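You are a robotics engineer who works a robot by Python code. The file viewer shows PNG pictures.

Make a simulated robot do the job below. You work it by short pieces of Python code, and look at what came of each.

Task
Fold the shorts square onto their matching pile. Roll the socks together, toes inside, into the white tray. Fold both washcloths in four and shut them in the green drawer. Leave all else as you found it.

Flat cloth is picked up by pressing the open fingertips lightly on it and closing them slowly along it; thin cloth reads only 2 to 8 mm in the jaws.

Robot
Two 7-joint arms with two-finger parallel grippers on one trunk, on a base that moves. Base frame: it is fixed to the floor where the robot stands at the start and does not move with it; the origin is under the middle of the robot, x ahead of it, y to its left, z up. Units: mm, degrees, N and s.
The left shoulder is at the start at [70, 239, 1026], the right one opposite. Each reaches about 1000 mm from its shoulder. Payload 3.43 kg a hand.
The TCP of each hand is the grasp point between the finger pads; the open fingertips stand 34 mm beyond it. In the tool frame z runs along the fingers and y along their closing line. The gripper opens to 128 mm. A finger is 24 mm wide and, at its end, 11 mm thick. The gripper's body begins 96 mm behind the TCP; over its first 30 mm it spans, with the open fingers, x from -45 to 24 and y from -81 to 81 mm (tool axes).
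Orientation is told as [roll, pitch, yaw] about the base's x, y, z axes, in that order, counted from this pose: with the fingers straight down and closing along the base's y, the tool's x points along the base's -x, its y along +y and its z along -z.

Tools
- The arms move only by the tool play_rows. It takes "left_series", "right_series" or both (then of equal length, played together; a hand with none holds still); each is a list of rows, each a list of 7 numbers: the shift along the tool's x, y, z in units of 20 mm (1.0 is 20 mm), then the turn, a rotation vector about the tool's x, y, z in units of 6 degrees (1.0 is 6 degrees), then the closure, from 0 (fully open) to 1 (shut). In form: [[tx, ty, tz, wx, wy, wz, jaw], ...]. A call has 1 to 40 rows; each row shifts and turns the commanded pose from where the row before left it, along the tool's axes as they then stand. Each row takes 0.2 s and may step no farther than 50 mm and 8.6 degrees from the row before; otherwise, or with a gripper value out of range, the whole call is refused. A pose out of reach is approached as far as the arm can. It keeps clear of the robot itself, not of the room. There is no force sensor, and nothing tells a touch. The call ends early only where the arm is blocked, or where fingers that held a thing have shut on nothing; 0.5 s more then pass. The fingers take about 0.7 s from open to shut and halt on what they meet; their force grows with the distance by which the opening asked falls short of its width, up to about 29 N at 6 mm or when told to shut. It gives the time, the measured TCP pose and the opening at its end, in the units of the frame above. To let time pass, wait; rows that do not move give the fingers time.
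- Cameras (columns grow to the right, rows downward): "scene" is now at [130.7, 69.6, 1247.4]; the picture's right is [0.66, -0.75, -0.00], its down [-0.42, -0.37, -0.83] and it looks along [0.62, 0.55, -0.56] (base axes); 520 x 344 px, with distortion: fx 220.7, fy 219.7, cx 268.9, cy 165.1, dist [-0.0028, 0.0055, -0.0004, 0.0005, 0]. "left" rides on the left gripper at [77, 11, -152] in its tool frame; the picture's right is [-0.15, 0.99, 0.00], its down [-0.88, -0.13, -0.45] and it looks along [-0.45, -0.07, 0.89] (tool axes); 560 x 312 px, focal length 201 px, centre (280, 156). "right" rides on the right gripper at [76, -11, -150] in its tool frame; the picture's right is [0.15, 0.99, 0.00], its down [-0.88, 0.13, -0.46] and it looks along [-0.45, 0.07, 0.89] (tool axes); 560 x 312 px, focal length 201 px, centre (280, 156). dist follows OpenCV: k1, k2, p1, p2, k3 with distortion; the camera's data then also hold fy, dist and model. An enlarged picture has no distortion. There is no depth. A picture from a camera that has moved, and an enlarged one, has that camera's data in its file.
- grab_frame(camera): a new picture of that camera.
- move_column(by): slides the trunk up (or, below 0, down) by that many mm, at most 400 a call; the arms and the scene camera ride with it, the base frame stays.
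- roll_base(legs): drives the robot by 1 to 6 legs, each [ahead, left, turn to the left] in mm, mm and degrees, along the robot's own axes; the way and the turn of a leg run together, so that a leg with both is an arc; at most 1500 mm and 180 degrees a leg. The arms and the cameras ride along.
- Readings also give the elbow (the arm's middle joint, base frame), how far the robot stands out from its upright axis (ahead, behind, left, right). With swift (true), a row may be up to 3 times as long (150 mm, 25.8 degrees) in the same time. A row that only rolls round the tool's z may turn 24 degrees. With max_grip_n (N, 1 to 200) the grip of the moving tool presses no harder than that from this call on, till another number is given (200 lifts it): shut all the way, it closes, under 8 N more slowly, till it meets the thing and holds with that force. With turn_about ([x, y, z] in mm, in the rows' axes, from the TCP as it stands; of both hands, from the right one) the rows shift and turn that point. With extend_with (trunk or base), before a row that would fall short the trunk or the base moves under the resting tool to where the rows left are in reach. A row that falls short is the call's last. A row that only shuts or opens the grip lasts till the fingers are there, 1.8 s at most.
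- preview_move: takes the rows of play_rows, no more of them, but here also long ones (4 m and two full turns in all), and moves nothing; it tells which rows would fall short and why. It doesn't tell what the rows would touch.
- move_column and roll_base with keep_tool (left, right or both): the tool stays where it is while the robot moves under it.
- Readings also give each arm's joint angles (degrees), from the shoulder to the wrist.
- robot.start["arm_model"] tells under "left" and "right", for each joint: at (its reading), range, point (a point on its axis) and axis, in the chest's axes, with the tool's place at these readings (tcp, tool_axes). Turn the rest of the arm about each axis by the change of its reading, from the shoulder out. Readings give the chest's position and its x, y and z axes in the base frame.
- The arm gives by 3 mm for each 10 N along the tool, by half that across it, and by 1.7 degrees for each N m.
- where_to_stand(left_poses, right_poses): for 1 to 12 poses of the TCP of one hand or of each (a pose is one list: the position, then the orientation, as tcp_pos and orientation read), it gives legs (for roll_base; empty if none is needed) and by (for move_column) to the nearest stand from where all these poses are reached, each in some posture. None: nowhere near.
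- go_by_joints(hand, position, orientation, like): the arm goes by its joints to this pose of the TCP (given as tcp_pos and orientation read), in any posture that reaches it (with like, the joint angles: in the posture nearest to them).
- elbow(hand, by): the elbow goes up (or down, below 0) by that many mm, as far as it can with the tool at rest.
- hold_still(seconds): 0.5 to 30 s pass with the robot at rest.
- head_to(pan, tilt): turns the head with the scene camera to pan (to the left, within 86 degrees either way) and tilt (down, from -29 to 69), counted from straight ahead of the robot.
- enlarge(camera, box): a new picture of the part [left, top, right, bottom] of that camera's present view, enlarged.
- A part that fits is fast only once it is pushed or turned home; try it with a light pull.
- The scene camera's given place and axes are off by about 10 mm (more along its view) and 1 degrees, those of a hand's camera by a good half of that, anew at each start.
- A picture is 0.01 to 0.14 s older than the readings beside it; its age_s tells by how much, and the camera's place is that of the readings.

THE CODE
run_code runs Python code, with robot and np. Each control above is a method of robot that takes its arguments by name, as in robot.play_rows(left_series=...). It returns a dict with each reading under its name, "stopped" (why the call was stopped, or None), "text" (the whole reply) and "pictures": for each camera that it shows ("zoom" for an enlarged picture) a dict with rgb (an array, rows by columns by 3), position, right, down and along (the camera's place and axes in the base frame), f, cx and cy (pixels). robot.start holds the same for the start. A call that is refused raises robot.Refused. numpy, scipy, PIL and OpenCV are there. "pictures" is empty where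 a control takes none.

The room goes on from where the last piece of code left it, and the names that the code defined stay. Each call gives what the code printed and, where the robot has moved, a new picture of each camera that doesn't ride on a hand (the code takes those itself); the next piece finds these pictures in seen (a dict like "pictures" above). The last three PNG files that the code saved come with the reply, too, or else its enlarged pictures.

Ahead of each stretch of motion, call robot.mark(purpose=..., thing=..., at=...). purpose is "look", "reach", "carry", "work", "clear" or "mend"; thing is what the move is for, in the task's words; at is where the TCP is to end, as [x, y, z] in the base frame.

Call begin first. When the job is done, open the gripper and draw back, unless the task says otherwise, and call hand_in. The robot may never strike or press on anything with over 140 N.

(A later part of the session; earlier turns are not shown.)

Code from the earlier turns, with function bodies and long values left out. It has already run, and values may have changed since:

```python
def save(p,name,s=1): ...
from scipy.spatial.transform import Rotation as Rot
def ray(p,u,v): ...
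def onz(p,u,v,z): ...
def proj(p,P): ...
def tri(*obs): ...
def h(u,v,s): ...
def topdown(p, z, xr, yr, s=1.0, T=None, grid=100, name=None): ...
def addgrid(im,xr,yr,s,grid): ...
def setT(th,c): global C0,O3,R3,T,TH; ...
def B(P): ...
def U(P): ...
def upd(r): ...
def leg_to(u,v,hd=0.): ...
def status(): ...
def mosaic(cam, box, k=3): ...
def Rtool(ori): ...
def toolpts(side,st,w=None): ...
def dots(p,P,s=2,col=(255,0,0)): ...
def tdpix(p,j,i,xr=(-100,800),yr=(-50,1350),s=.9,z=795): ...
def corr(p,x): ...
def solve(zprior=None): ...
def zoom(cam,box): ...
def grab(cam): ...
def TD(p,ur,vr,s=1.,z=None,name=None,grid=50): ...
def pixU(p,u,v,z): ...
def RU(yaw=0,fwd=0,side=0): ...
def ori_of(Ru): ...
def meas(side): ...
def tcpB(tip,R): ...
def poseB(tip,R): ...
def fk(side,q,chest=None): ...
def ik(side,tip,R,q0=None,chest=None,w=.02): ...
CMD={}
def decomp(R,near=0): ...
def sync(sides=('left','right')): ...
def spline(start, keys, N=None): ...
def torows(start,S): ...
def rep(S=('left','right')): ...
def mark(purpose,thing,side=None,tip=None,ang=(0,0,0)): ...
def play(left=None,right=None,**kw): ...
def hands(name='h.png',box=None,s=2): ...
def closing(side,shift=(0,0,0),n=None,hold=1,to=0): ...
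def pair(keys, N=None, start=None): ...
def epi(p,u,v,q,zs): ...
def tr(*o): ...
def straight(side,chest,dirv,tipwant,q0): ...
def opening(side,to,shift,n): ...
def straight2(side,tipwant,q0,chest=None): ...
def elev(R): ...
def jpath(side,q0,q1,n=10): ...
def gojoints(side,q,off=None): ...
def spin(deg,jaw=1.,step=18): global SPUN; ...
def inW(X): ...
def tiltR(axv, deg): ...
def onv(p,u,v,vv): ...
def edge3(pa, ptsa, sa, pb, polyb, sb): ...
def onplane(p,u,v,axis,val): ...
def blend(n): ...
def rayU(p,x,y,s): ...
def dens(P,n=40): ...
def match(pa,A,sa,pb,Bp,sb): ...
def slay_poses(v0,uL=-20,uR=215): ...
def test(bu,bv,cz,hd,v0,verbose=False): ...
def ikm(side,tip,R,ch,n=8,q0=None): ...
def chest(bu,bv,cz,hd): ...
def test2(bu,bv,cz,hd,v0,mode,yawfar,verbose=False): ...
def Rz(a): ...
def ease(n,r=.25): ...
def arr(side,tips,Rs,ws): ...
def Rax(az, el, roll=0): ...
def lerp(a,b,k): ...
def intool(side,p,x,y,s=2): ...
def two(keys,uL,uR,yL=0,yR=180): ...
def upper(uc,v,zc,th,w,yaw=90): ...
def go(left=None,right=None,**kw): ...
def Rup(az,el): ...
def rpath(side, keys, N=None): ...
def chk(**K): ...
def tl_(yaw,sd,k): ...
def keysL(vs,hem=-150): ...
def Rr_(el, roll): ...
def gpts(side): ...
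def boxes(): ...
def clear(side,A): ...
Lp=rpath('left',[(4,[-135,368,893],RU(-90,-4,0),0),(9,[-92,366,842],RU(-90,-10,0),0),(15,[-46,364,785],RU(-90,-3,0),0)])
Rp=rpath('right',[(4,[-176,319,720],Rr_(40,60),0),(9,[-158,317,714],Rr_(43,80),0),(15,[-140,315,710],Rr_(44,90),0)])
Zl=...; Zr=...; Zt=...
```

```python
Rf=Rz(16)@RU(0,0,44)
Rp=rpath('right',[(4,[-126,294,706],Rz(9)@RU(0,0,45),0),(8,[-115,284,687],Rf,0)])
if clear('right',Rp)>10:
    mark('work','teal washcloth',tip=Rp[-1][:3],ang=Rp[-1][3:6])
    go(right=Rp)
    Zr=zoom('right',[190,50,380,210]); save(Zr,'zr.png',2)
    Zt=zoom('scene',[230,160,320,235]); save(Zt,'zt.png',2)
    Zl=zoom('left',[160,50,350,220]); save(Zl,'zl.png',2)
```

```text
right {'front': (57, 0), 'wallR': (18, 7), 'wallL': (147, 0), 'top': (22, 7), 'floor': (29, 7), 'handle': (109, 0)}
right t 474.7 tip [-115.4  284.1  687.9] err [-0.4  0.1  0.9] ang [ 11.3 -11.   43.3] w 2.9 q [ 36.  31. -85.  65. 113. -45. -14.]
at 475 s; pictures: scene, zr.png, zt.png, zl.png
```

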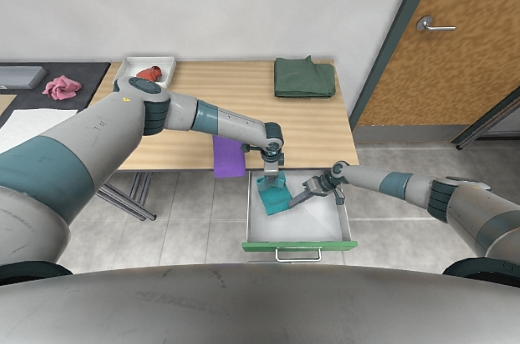

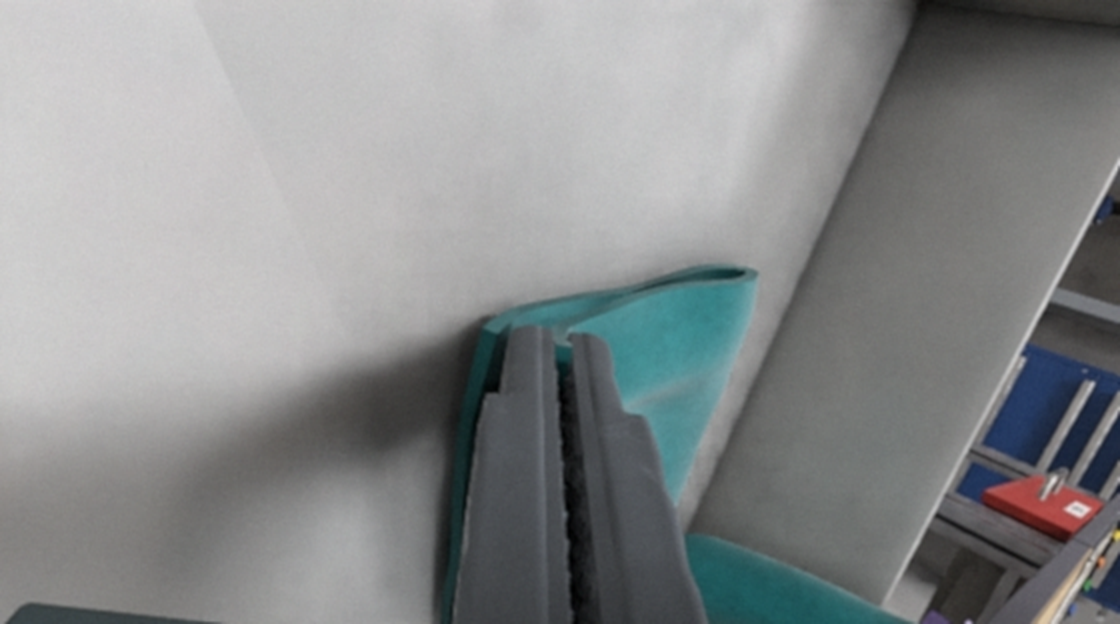

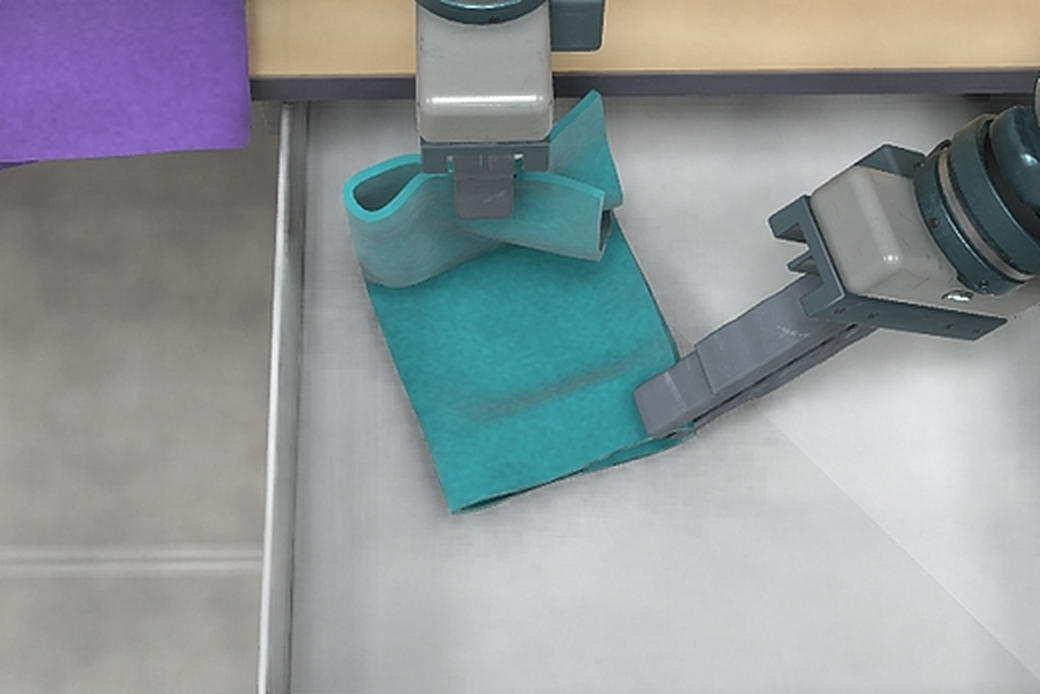

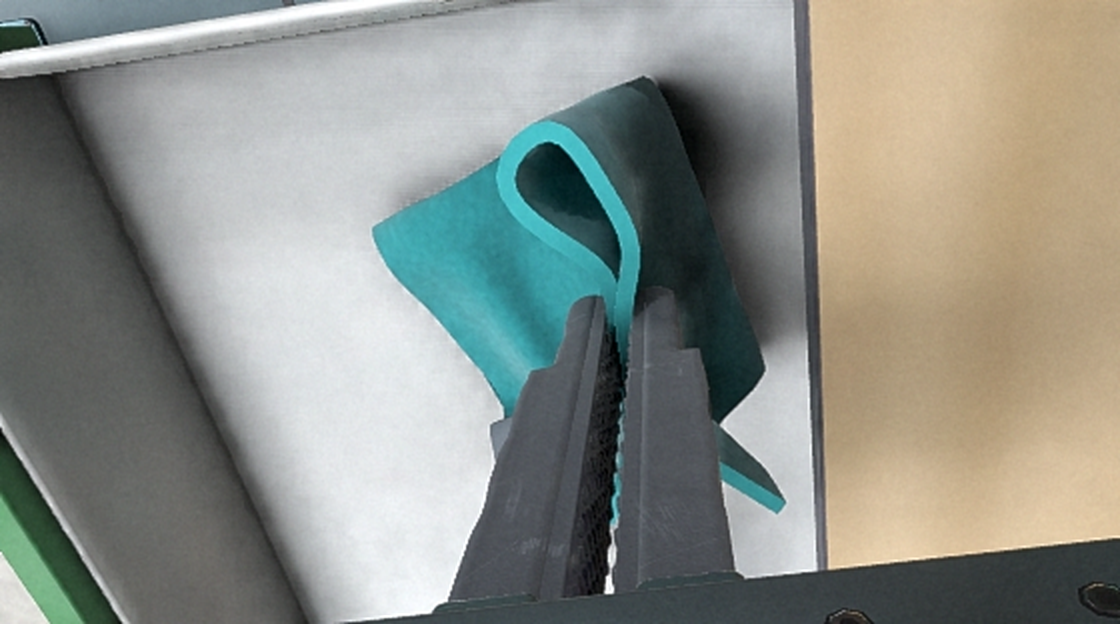

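```python
a_=Rf[:,2]
p0=np.array([-119,282.5,688.]);
Rp=rpath('right',[(2,p0,Rf,0),(5,p0+[0,-2,2],Rf,14),(9,p0-a_*45+[0,0,8],Rf,18),(18,[-215,110,850],RU(20,15,25),30)])
if clear('right',Rp)>10:
    mark('clear','teal washcloth',tip=Rp[-1][:3],ang=Rp[-1][3:6])
    go(right=Rp)
    Zr=grab('right'); save(Zr,'zr.png',2)
    Zt=zoom('scene',[230,160,320,235]); save(Zt,'zt.png',2)
    Zl=zoom('left',[160,50,350,220]); save(Zl,'zl.png',2)
```

```text
right {'front': (106, 2), 'wallR': (16, 4), 'wallL': (171, 0), 'top': (16, 8), 'floor': (30, 0), 'handle': (153, 1)}
right t 479.1 tip [-215.5  108.7  850.3] err [-0.5 -1.3  0.3] ang [20.  14.7 25.2] w 30.4 q [ 27.  72. -84. 127.  29. -33.  57.]
at 479 s; pictures: scene, zr.png, zt.png, zl.png
```

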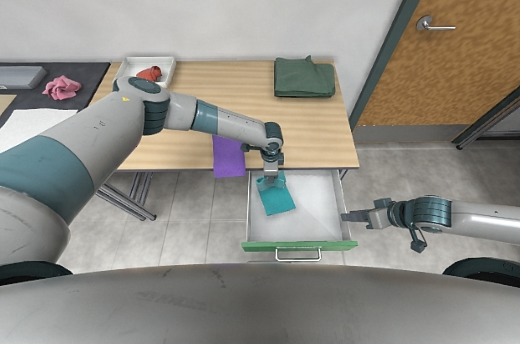

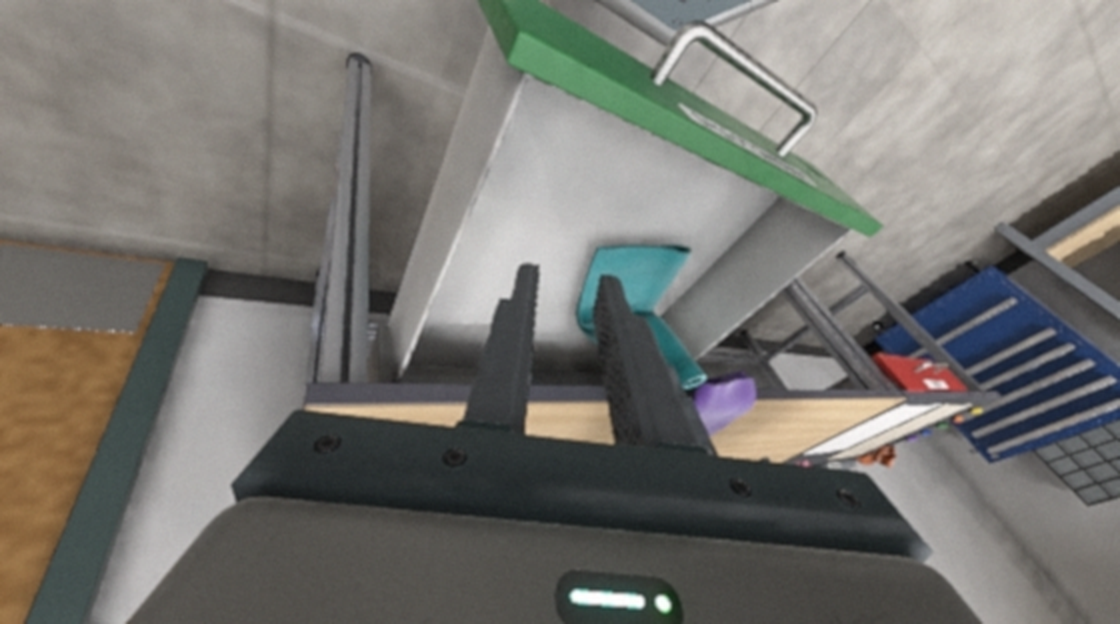

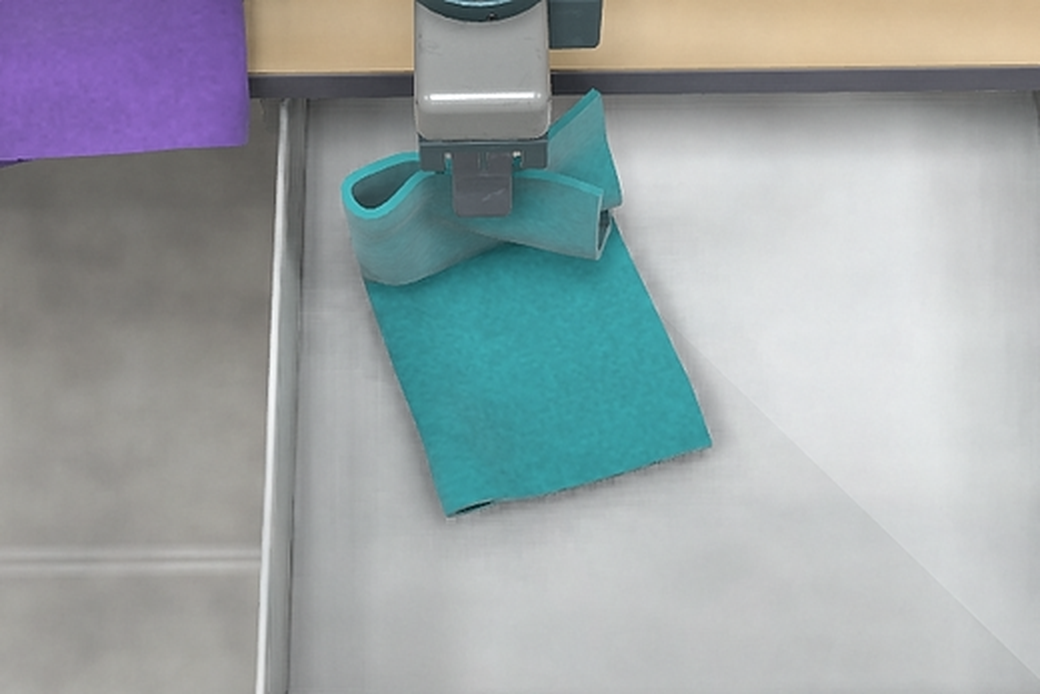

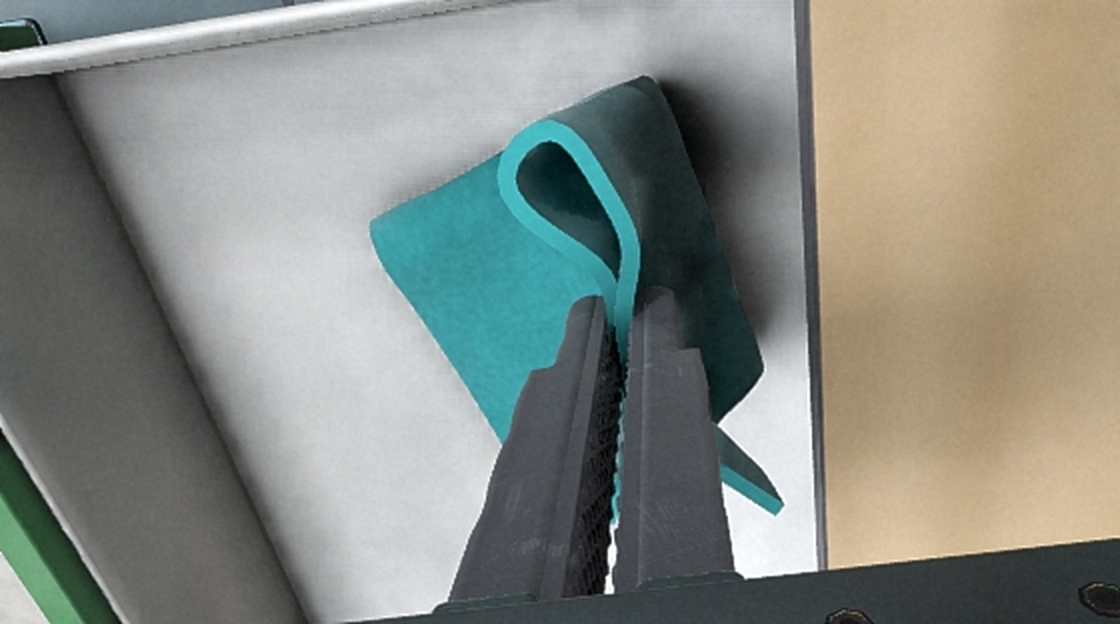

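```python
F_,e1=tr((Zt,446,514,2),(Zl,371,224,2),(Zr,690,250,2));C_,e2=tr((Zt,712,446,2),(Zr,597,248,2));print(F_,e1,C_,e2)
eh=(F_-C_)[:2];W_=np.linalg.norm(eh);eh/=W_;es=np.array([eh[1],-eh[0]]);yw=np.degrees(np.arctan2(es[1],es[0]));print(W_,yw)
print(onplane(Zt,363/2,282/2,2,680),onplane(Zt,622/2,235/2,2,676))
end=(F_[:2]+C_[:2])/2+es*15+eh*2;print(end)
def RL_(y,f): return Rz(y)@RU(-90,f,0)
Lp=rpath('left',[(4,np.r_[end+es*68,752],RL_(yw*.6,10),0),(8,np.r_[end+es*34,716],RL_(yw,24),0),(13,np.r_[end,690],RL_(yw,35),0)])
chk(left=Lp);clear('left',Lp)
```

```text
[-160.7  379.2  679.5] [1.7, 0.6, 2.2] [-129.9  256.2  678.3] [1.6, 1.6]
126.81922669485016 14.03813906551682
[-48.8 418.8 680. ] [-23.9 292.7 676. ]
[-131.3  323.3]
left 13 16.4 5.1
every row is in reach
left {'front': (0, 12), 'wallR': (162, 12), 'wallL': (84, 12), 'top': (33, 0), 'floor': (37, 12), 'handle': (41, 12)}
at 479 s; pictures: scene
```

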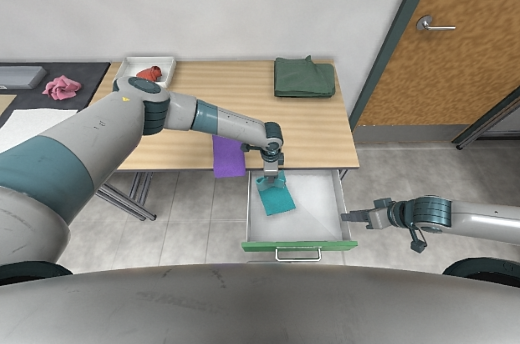

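```python
es=np.array([np.cos(np.radians(18)),np.sin(np.radians(18))])
for f in (29,27,25):
    Lp=rpath('left',[(4,np.r_[end+es*68,752],RL_(10,8),0),(8,np.r_[end+es*34,716],RL_(16,19),0),(13,np.r_[end,690],RL_(16,f),0)])
    if clear('left',Lp)>=12: break
print(f)
mark('work','teal washcloth',tip=Lp[-1][:3],ang=Lp[-1][3:6])
go(left=Lp)
Zr=zoom('right',[270,90,380,190]); save(Zr,'zr.png',2)
Zt=zoom('scene',[235,165,315,230]); save(Zt,'zt.png',2)
Zl=zoom('left',[170,20,380,210]); save(Zl,'zl.png',2)
```

```text
left {'front': (11, 12), 'wallR': (163, 12), 'wallL': (92, 0), 'top': (33, 0), 'floor': (40, 12), 'handle': (58, 12)}
left {'front': (16, 12), 'wallR': (164, 12), 'wallL': (92, 0), 'top': (33, 0), 'floor': (41, 12), 'handle': (63, 12)}
27
left t 482.1 tip [-131.2  321.9  690.3] err [ 0.  -1.4  0.3] ang [-71.9  26.2   7.6] w 5.3 q [  49.   -4. -127.   80.   26.  -76.   46.]
at 482 s; pictures: scene, zr.png, zt.png, zl.png
```

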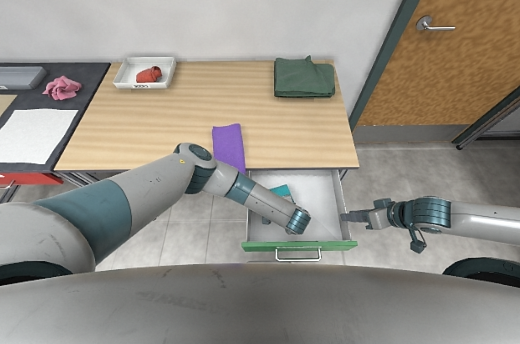

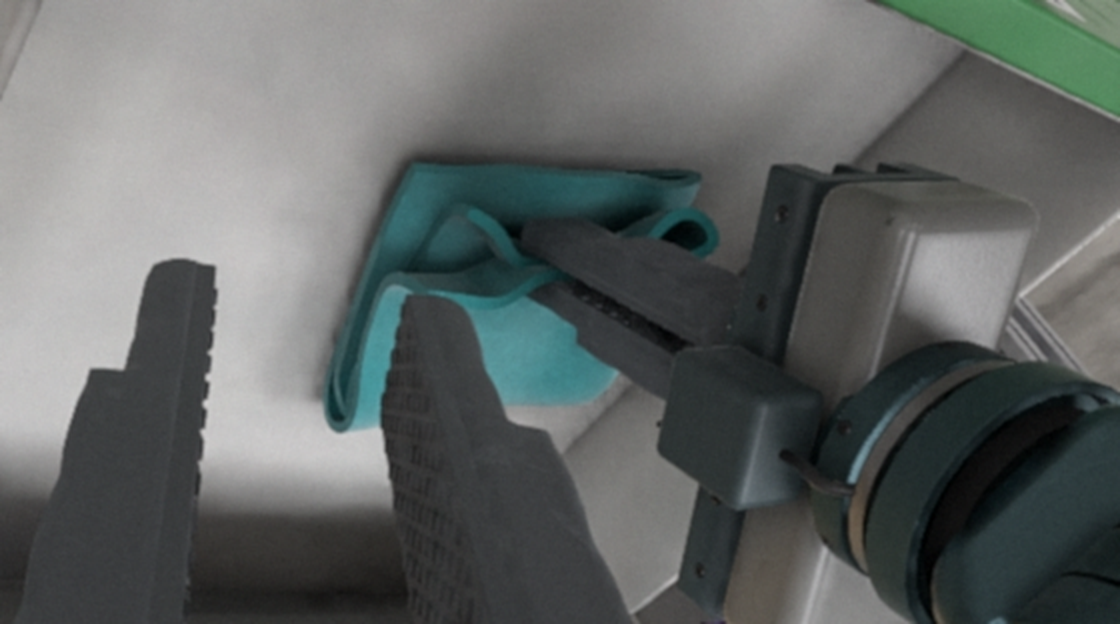

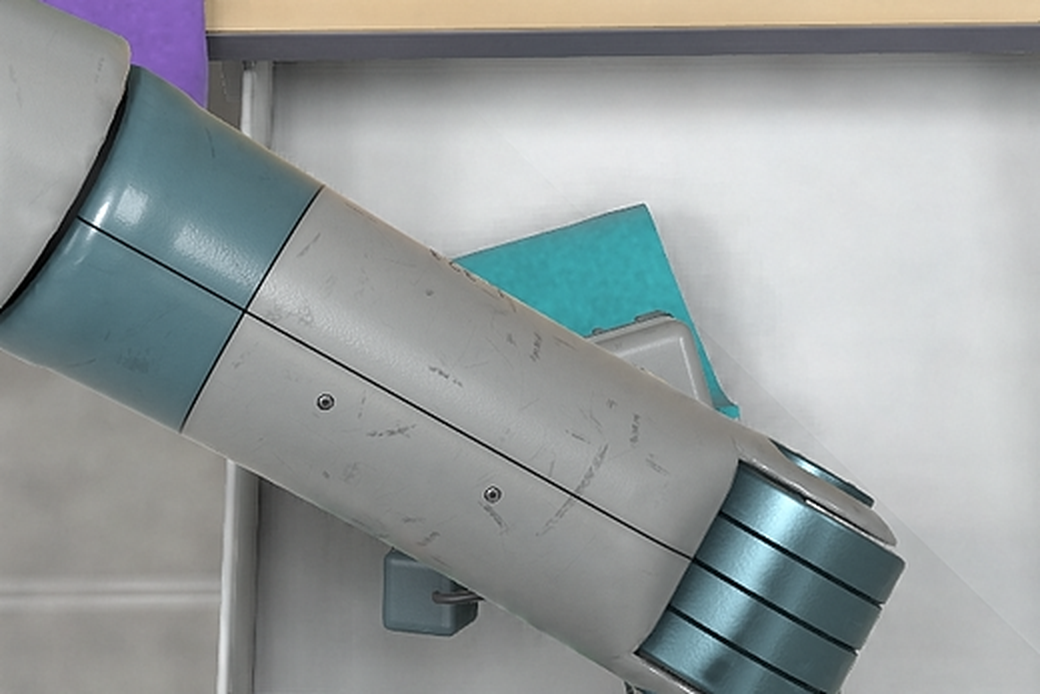

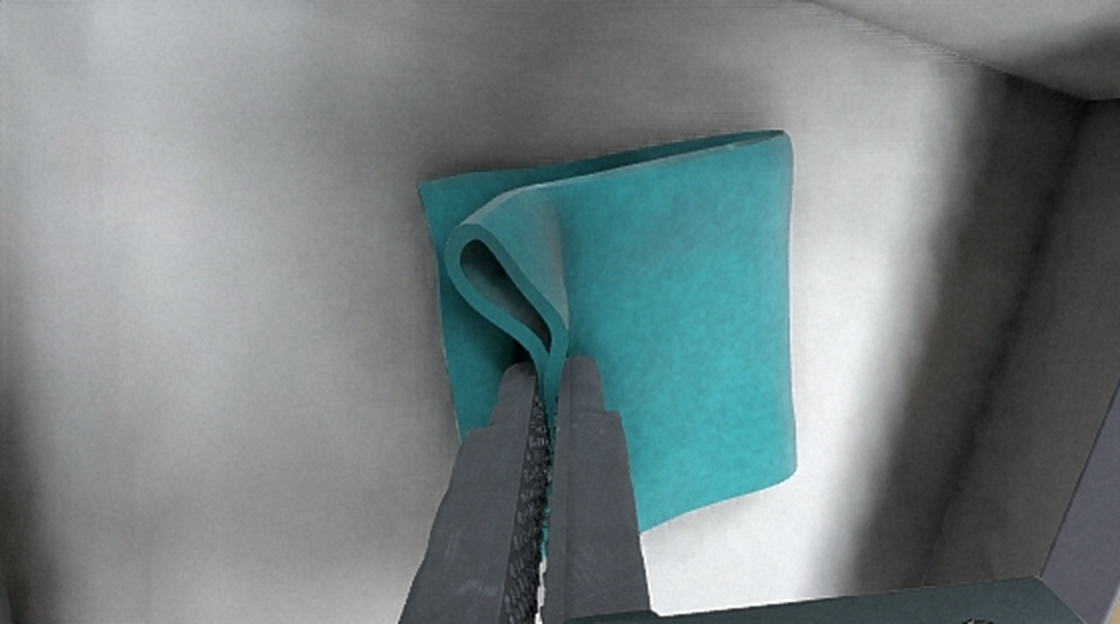

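```python
F_,e1=tr((Zl,418,185,2),(Zr,699,177,2));C_=onplane(Zr,412/2,163/2,2,677);print(F_,e1,C_)
tip=meas('left')[0];m=(F_+C_)/2;print('tip from hem',(tip-m)[:2]@es,(tip-m)[:2]@eh)
print('top loop',tr((Zl,460,228,2),(Zr,716,235,2)))
print('fold2 corners',tr((Zl,790,133,2),(Zr,600,400,2)),tr((Zt,645,205,2),(Zr,340,430,2)))
```

```text
[-172.5  377.6  673.5] [0.2, 0.2] [-146.7  252.6  677. ]
tip from hem 29.070187768371706 -0.3045623719331059
top loop (array([-169.4,  368.8,  704.9]), [0.6, 0.6])
fold2 corners (array([-64.6, 405.9, 694.8]), [2.0, 2.0]) (array([-25.1, 290.6, 692.7]), [0.0, 0.0])
at 482 s; pictures: none, as the robot has not moved
```

```python
c=CMD['left'][:2].copy();e2=c-es*13;Rf=RL_(16,22);a_=Rf[:,2]
Lp=rpath('left',[(2,np.r_[c-es*4,698],RL_(16,25),0),(5,np.r_[e2,692],Rf,0),(8,np.r_[e2-es*2,693],Rf,18),(13,np.r_[e2-es*22,735],RL_(14,18),24),(17,np.r_[e2-es*15+[0,25],800],RL_(8,18),30)])
if clear('left',Lp)>=10:
    mark('clear','teal washcloth',tip=Lp[-1][:3],ang=Lp[-1][3:6])
    go(left=Lp)
    Zr=zoom('right',[270,90,380,190]); save(Zr,'zr.png',2)
    Zt=zoom('scene',[235,165,315,230]); save(Zt,'zt.png',2)
    Zl=zoom('left',[190,40,380,210]); save(Zl,'zl.png',2)
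```

```text
left {'front': (17, 0), 'wallR': (164, 8), 'wallL': (98, 0), 'top': (113, 4), 'floor': (46, 5), 'handle': (68, 0)}
left t 490.7 tip [-158.9  339.   799.8] err [-1.  -0.6 -0.2] ang [-81.4  17.9   2.5] w 30.3 q [  61.    3. -123.  105.   36.  -81.   40.]
at 491 s; pictures: scene, zr.png, zt.png, zl.png
```

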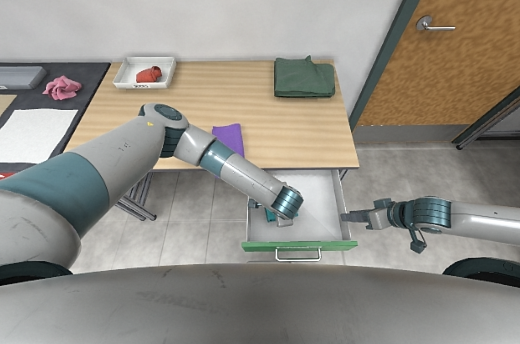

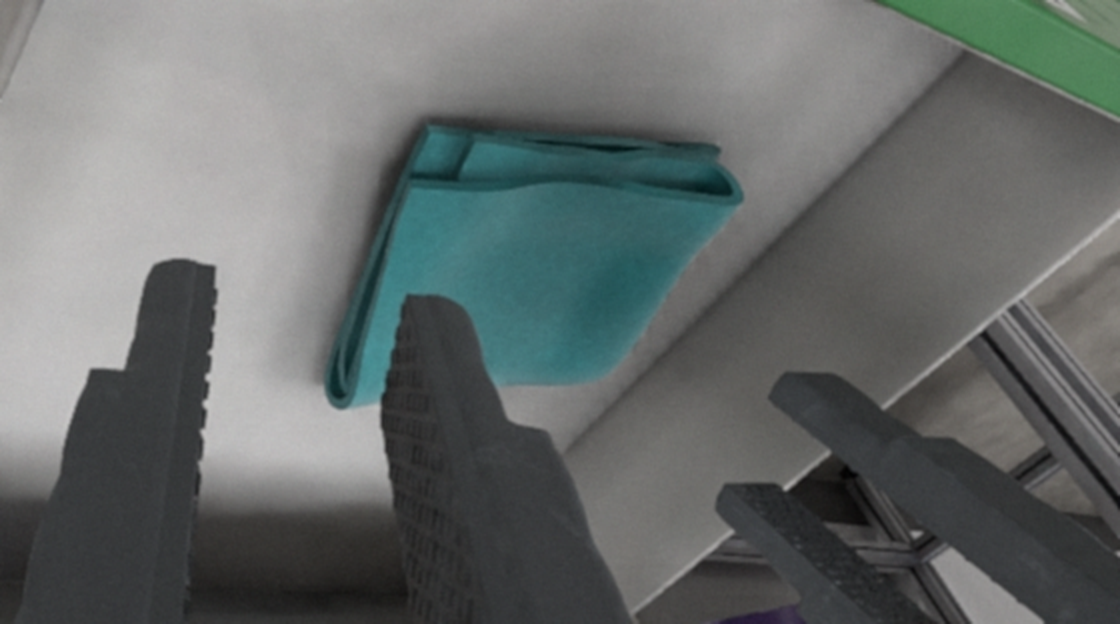

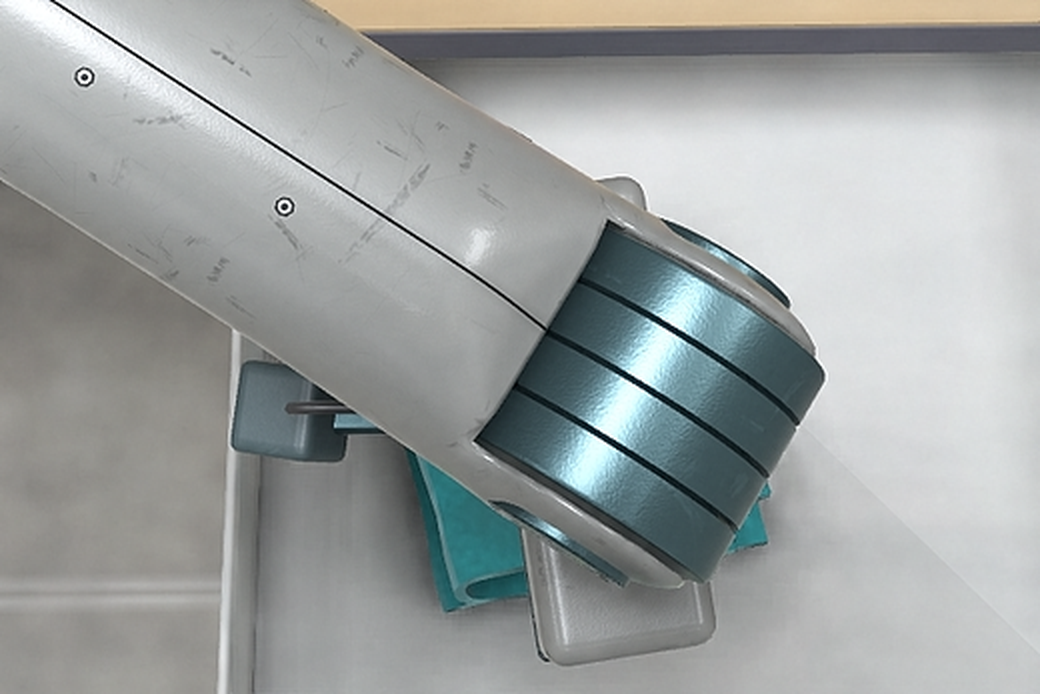

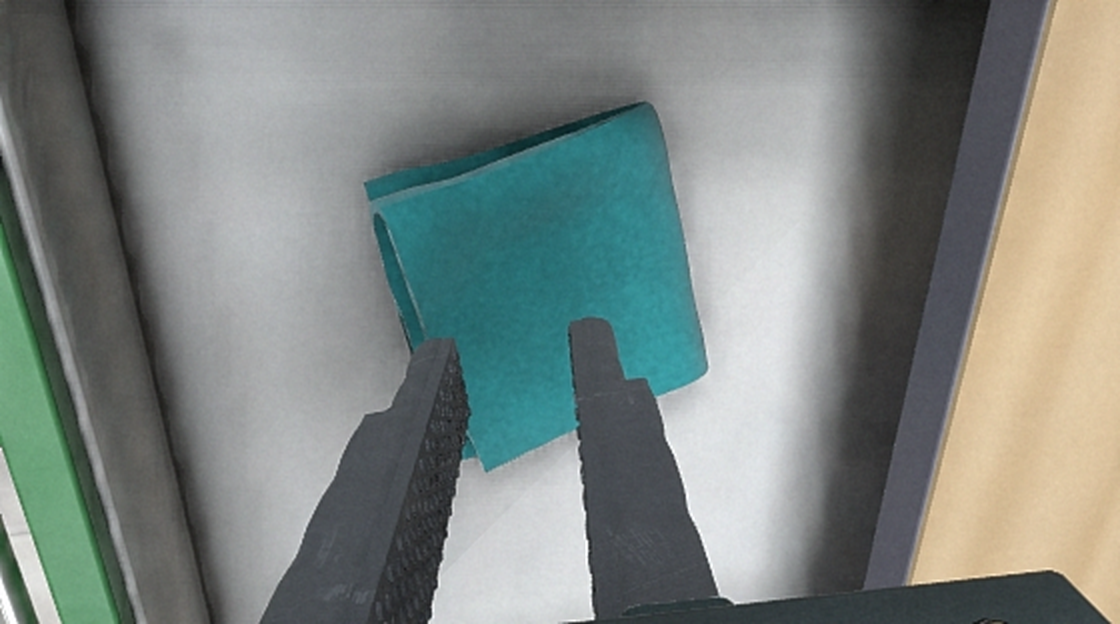

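```python
Lp=rpath('left',[(7,[-150,480,850],RU(-88,42,0),55),(15,[-95,533,803],RU(-90,82,0),70)])
chk(left=Lp)
if clear('left',Lp)>=12:
    mark('reach','purple washcloth',tip=[-5,527,792],ang=(-90,90,0))
    go(left=Lp)
    Zt=zoom('scene',[195,115,275,190]); save(Zt,'zt.png',2)
    Zl=zoom('left',[205,50,345,185]); save(Zl,'zl.png',2)
    Zd=zoom('scene',[235,165,355,250]); save(Zd,'zd.png',2)
```

```text
left 15 29.2 6.6
every row is in reach
left {'front': (14, 12), 'wallR': (250, 0), 'wallL': (27, 12), 'top': (125, 14), 'floor': (78, 14), 'handle': (144, 13)}
left t 494.4 tip [-97.2 533.  801.5] err [-2.2 -0.  -1.5] ang [-89.1  82.1   0.6] w 68.3 q [  29.   26. -118.   89.  -57.  -98.   38.]
at 494 s; pictures: scene, zt.png, zl.png, zd.png
```

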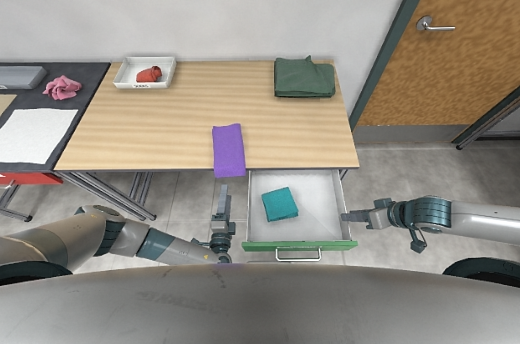

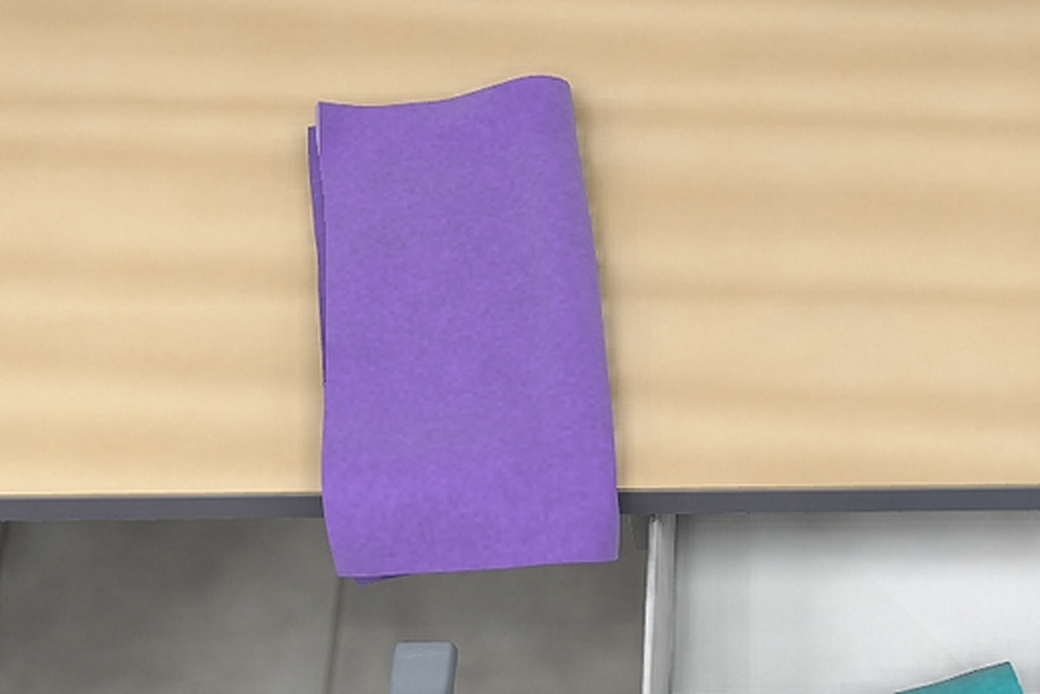

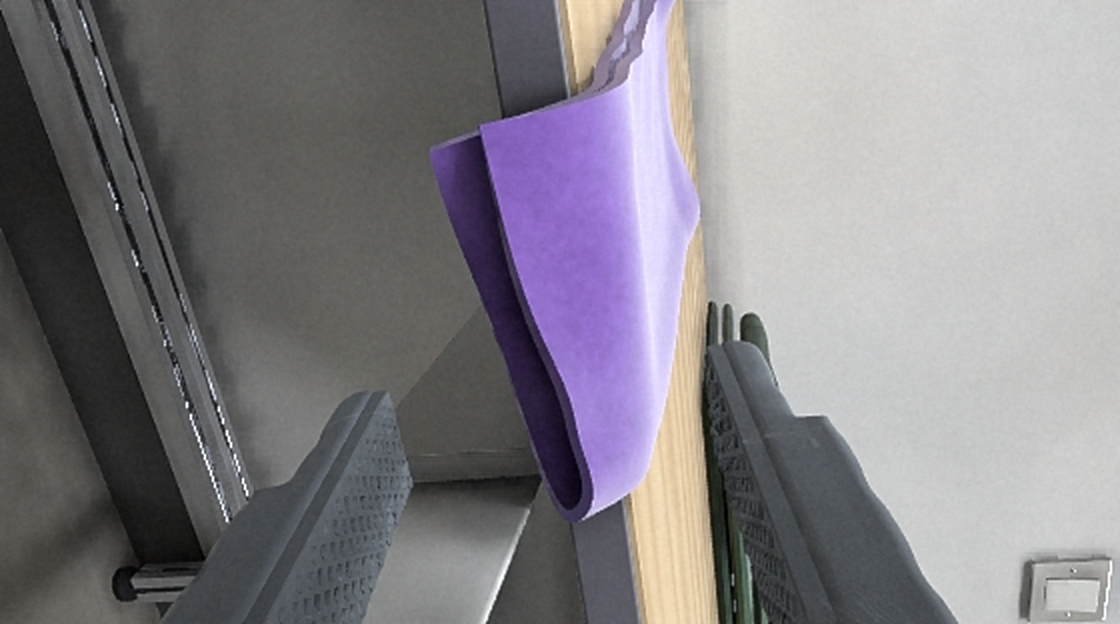

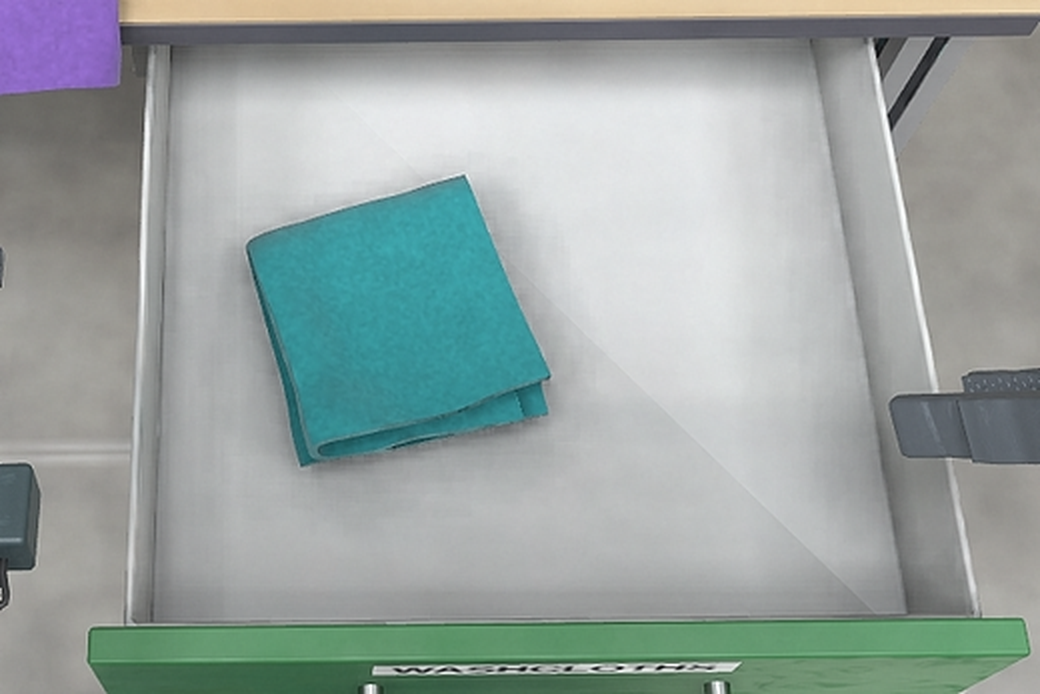

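```python
print('top free',tr((Zt,337,576,2),(Zl,481,126,2)),'low free',tr((Zt,358,585,2),(Zl,431,152,2)),'fold',tr((Zt,615,560,2),(Zl,578,520,2)))
print('top');match(Zt,[(400,574),(450,572),(480,570),(520,566),(570,563)],2,Zl,[(481,126),(495,200),(515,280),(545,345),(570,410),(588,480)],2)
for uu in (-18,-24):
    b=np.array([onplane(Zl,x/2,y/2,0,uu) for x,y in dens([(431,152),(470,270),(495,335),(530,440),(555,500)],20)])
    print(uu,[np.round(b[np.abs(b[:,1]-vv).argmin()]).tolist() for vv in (545,527,510)])
print('far end',onplane(Zt,308/2,127/2,2,805),onplane(Zt,318/2,101/2,2,825),onplane(Zt,440/2,98/2,2,811),onplane(Zt,565/2,80/2,2,820))
print('teal',[np.round(onplane(Zd,x/2,y/2,2,z)).tolist() for x,y,z in [(247,245,695),(465,176,690),(550,378,690),(548,413,672),(300,465,675)]])
```

```text
top free (array([-30.5, 589.2, 778.2]), [0.8, 0.8]) low free (array([-26.9, 583.8, 761.9]), [0.6, 0.6]) fold (array([-27.6, 466. , 785.9]), [0.1, 0.1])
top
(400, 574) [-30. 562. 779.] 0.1
(450, 572) [-31. 539. 782.] 0.0
(480, 570) [-32. 525. 786.] 0.1
(520, 566) [-33. 507. 790.] 0.2
(570, 563) [-32. 485. 792.] 0.1
-18 [[-18.0, 545.0, 764.0], [-18.0, 527.0, 767.0], [-18.0, 510.0, 770.0]]
-24 [[-24.0, 545.0, 766.0], [-24.0, 527.0, 769.0], [-24.0, 510.0, 772.0]]
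far end [201.6 623.8 805. ] [201.1 614.4 825. ] [213.9 559.3 811. ] [216.7 497.2 820. ]
teal [[-77.0, 404.0, 695.0], [-36.0, 285.0, 690.0], [-150.0, 248.0, 690.0], [-163.0, 248.0, 672.0], [-189.0, 376.0, 675.0]]
at 494 s; pictures: none, as the robot has not moved
```

```python
Rg=Rz(-2)@RU(-90,90,0)
Lp=rpath('left',[(4,[-55,531,793],Rz(-2)@RU(-90,88,0),70),(8,[-3.5,529,792.5],Rg,70),(10,[-7,529,796],Rg,54),(13,[-14,529,804],Rg,28),(16,[-17,529,806.5],Rg,0),(19,[-17,529,806.5],Rg,0)])
chk(left=Lp)
if clear('left',Lp)>=12:
    go(left=Lp)
    Zt=zoom('scene',[195,115,275,190]); save(Zt,'zt.png',2)
    Zl=zoom('left',[200,30,350,200]); save(Zl,'zl.png',2)
```

```text
left 19 17.0 2.1
every row is in reach
left {'front': (19, 0), 'wallR': (409, 0), 'wallL': (32, 0), 'top': (33, 7), 'floor': (53, 7), 'handle': (144, 0)}
left t 503.2 tip [-19.1 529.  805.1] err [-2.1  0.  -1.4] ang [-182.9   88.1  -93. ] w 7.0 q [  32.   23. -116.   76.  -60.  -93.   45.]
at 503 s; pictures: scene, zt.png, zl.png
```

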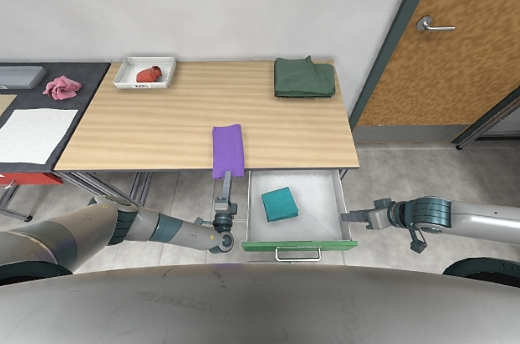

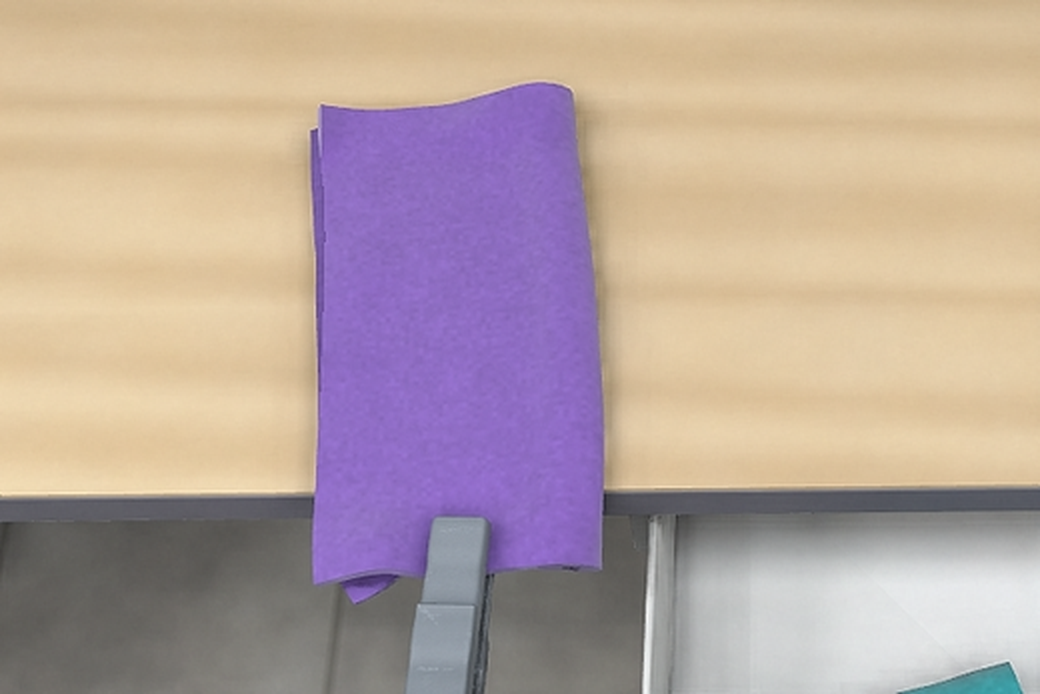

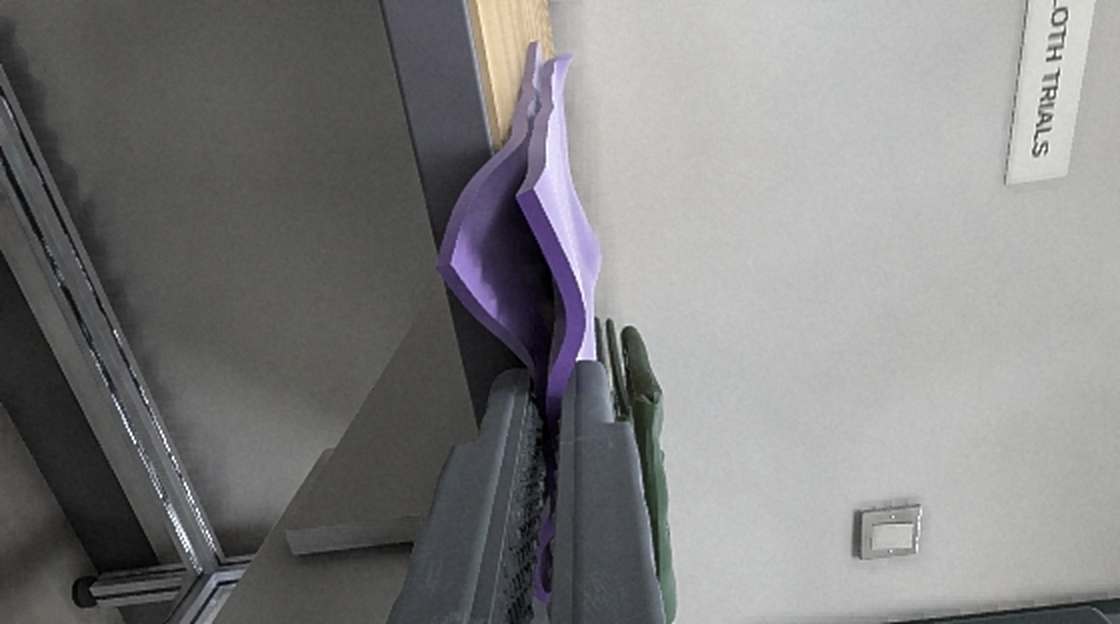

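```python
sync(('left',));R00=RU(*CMD['left'][3:6]);psi=np.radians(5.5);es=np.array([np.cos(psi),np.sin(psi),0]);eh=np.array([-np.sin(psi),np.cos(psi),0])
def Rfold(th): return Rot.from_rotvec(eh*np.radians(90-th)).as_matrix()@R00
print(np.round(Rfold(0)[:,2],2))
p0=CMD['left'][:3].copy();p0[2]=0
def Pf(s,z): return p0+es*(s+19)+[0,0,z]
KEY=[(5,Pf(-62,833),Rfold(76),0),(9,Pf(-84,868),Rfold(56),0),(13,Pf(-55,893),Rfold(34),0),(17,Pf(0,903),Rfold(12),0),(22,Pf(62,872),Rfold(-10),0)]
Lp=rpath('left',KEY);chk(left=Lp);clear('left',Lp)
Lq=rpath('left',KEY+[(27,Pf(104,826),Rfold(-20),0),(31,Pf(130,870),Rfold(-12),20)]);chk(left=Lq)
```

```text
[ 0.  -0.1 -1. ]
left 22 21.2 5.8
every row is in reach
left {'front': (32, 0), 'wallR': (404, 4), 'wallL': (29, 2), 'top': (52, 0), 'floor': (66, 0), 'handle': (157, 2)}
left 31 18.5 5.7
every row is in reach
at 503 s; pictures: scene
```

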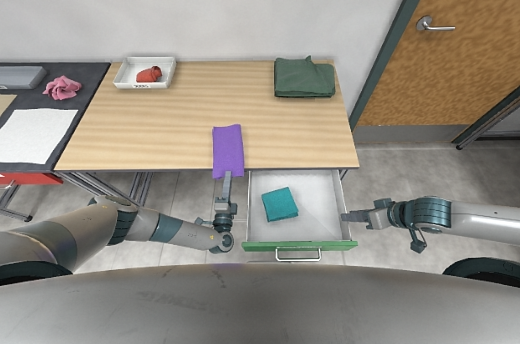

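```python
mark('work','purple washcloth',tip=Pf(104,826),ang=decomp(Rfold(-20),-90))
go(left=Lp)
Zt=zoom('scene',[195,115,275,190]); save(Zt,'zt.png',2)
Zl=zoom('left',[180,40,380,210]); save(Zl,'zl.png',2)
```

```text
left t 508.2 tip [ 61.3 536.9 872.6] err [-0.2  0.1  0.6] ang [-83.1  -8.7  -8.7] w 7.0 q [ 69.  28. -97.  74.  89. -68. -39.]
at 508 s; pictures: scene, zt.png, zl.png
```

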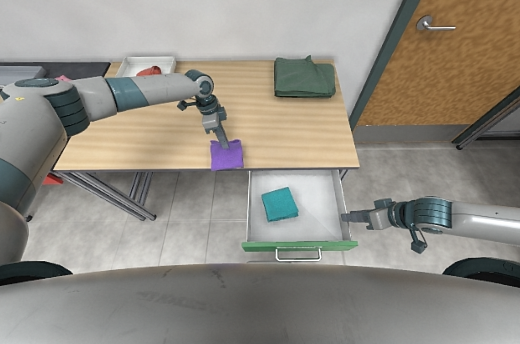

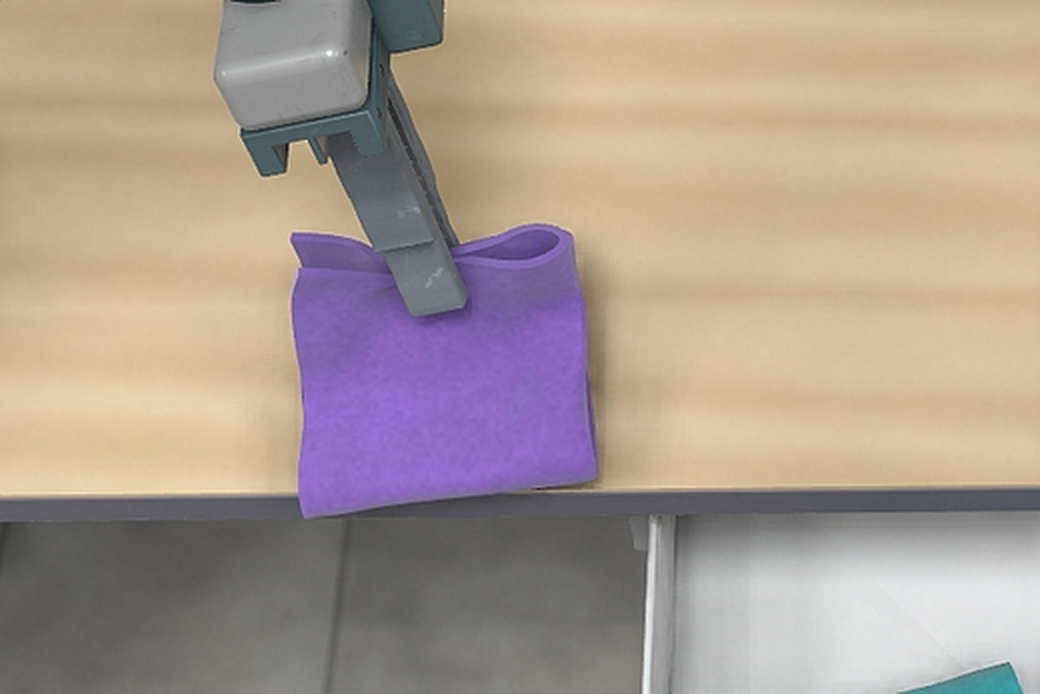

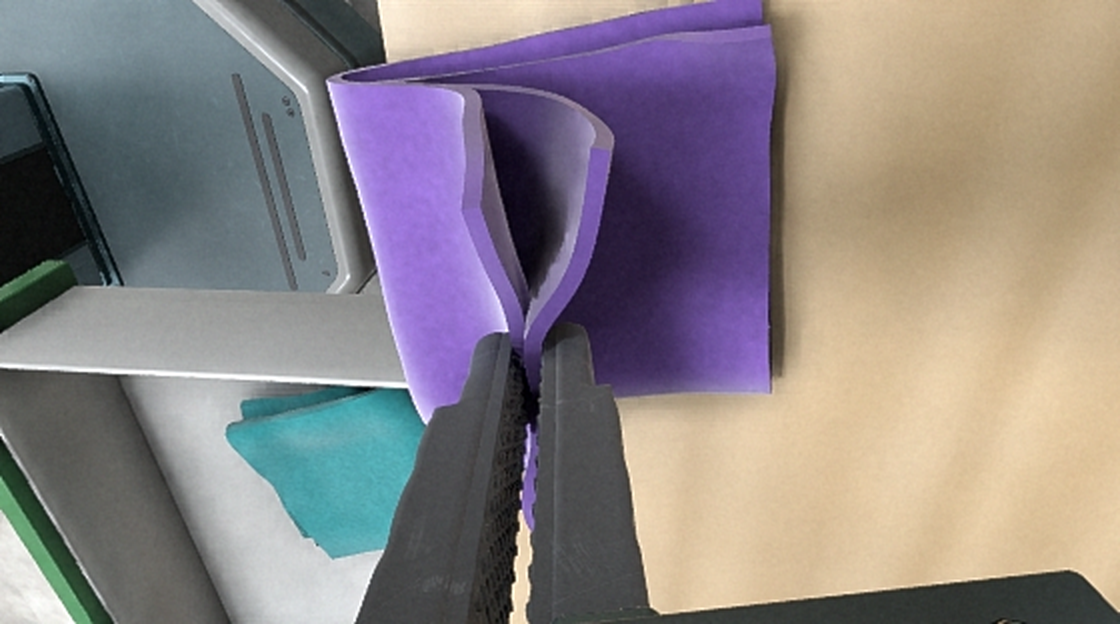

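```python
for q,z in [((770,30),820),((770,200),810),((771,390),818),((762,0),805)]: print(q,onplane(Zl,q[0]/2,q[1]/2,2,z))
print('fold2',tr((Zt,305,516,2),(Zl,328,80,2)),onplane(Zt,597/2,478/2,2,815))
print('held corners',tr((Zt,291,235,2),(Zl,603,148,2)),tr((Zt,301,269,2),(Zl,472,208,2)),onplane(Zt,572/2,240/2,2,885))
```

```text
(770, 30) [120.6 612.3 820. ]
(770, 200) [126.9 563.1 810. ]
(771, 390) [134.2 497.6 818. ]
(762, 0) [118.9 617.8 805. ]
fold2 (array([-14.2, 599.7, 805.6]), [0.2, 0.2]) [ -2.3 471.7 815. ]
held corners (array([ 81.8, 599. , 881. ]), [0.5, 0.5]) (array([ 54.7, 589.2, 893.6]), [0.2, 0.2]) [ 74.1 478.5 885. ]
at 508 s; pictures: none, as the robot has not moved
```

```python
Rf=Rz(1.5)@Rfold(-20)
Lp=rpath('left',[(4,[94,548,850],Rz(1)@Rfold(-17),0),(8,[108,551.5,827],Rf,0)])
go(left=Lp)
Zt=zoom('scene',[195,115,275,190]); save(Zt,'zt.png',2)
Zl=zoom('left',[170,20,380,210]); save(Zl,'zl.png',2)
```

```text
left t 511.0 tip [109.1 551.8 826.8] err [ 1.1  0.3 -0.2] ang [-79.8 -18.6 -10.3] w 7.0 q [ 64.  10. -92.  27.  99. -80. -68.]
at 511 s; pictures: scene, zt.png, zl.png
```

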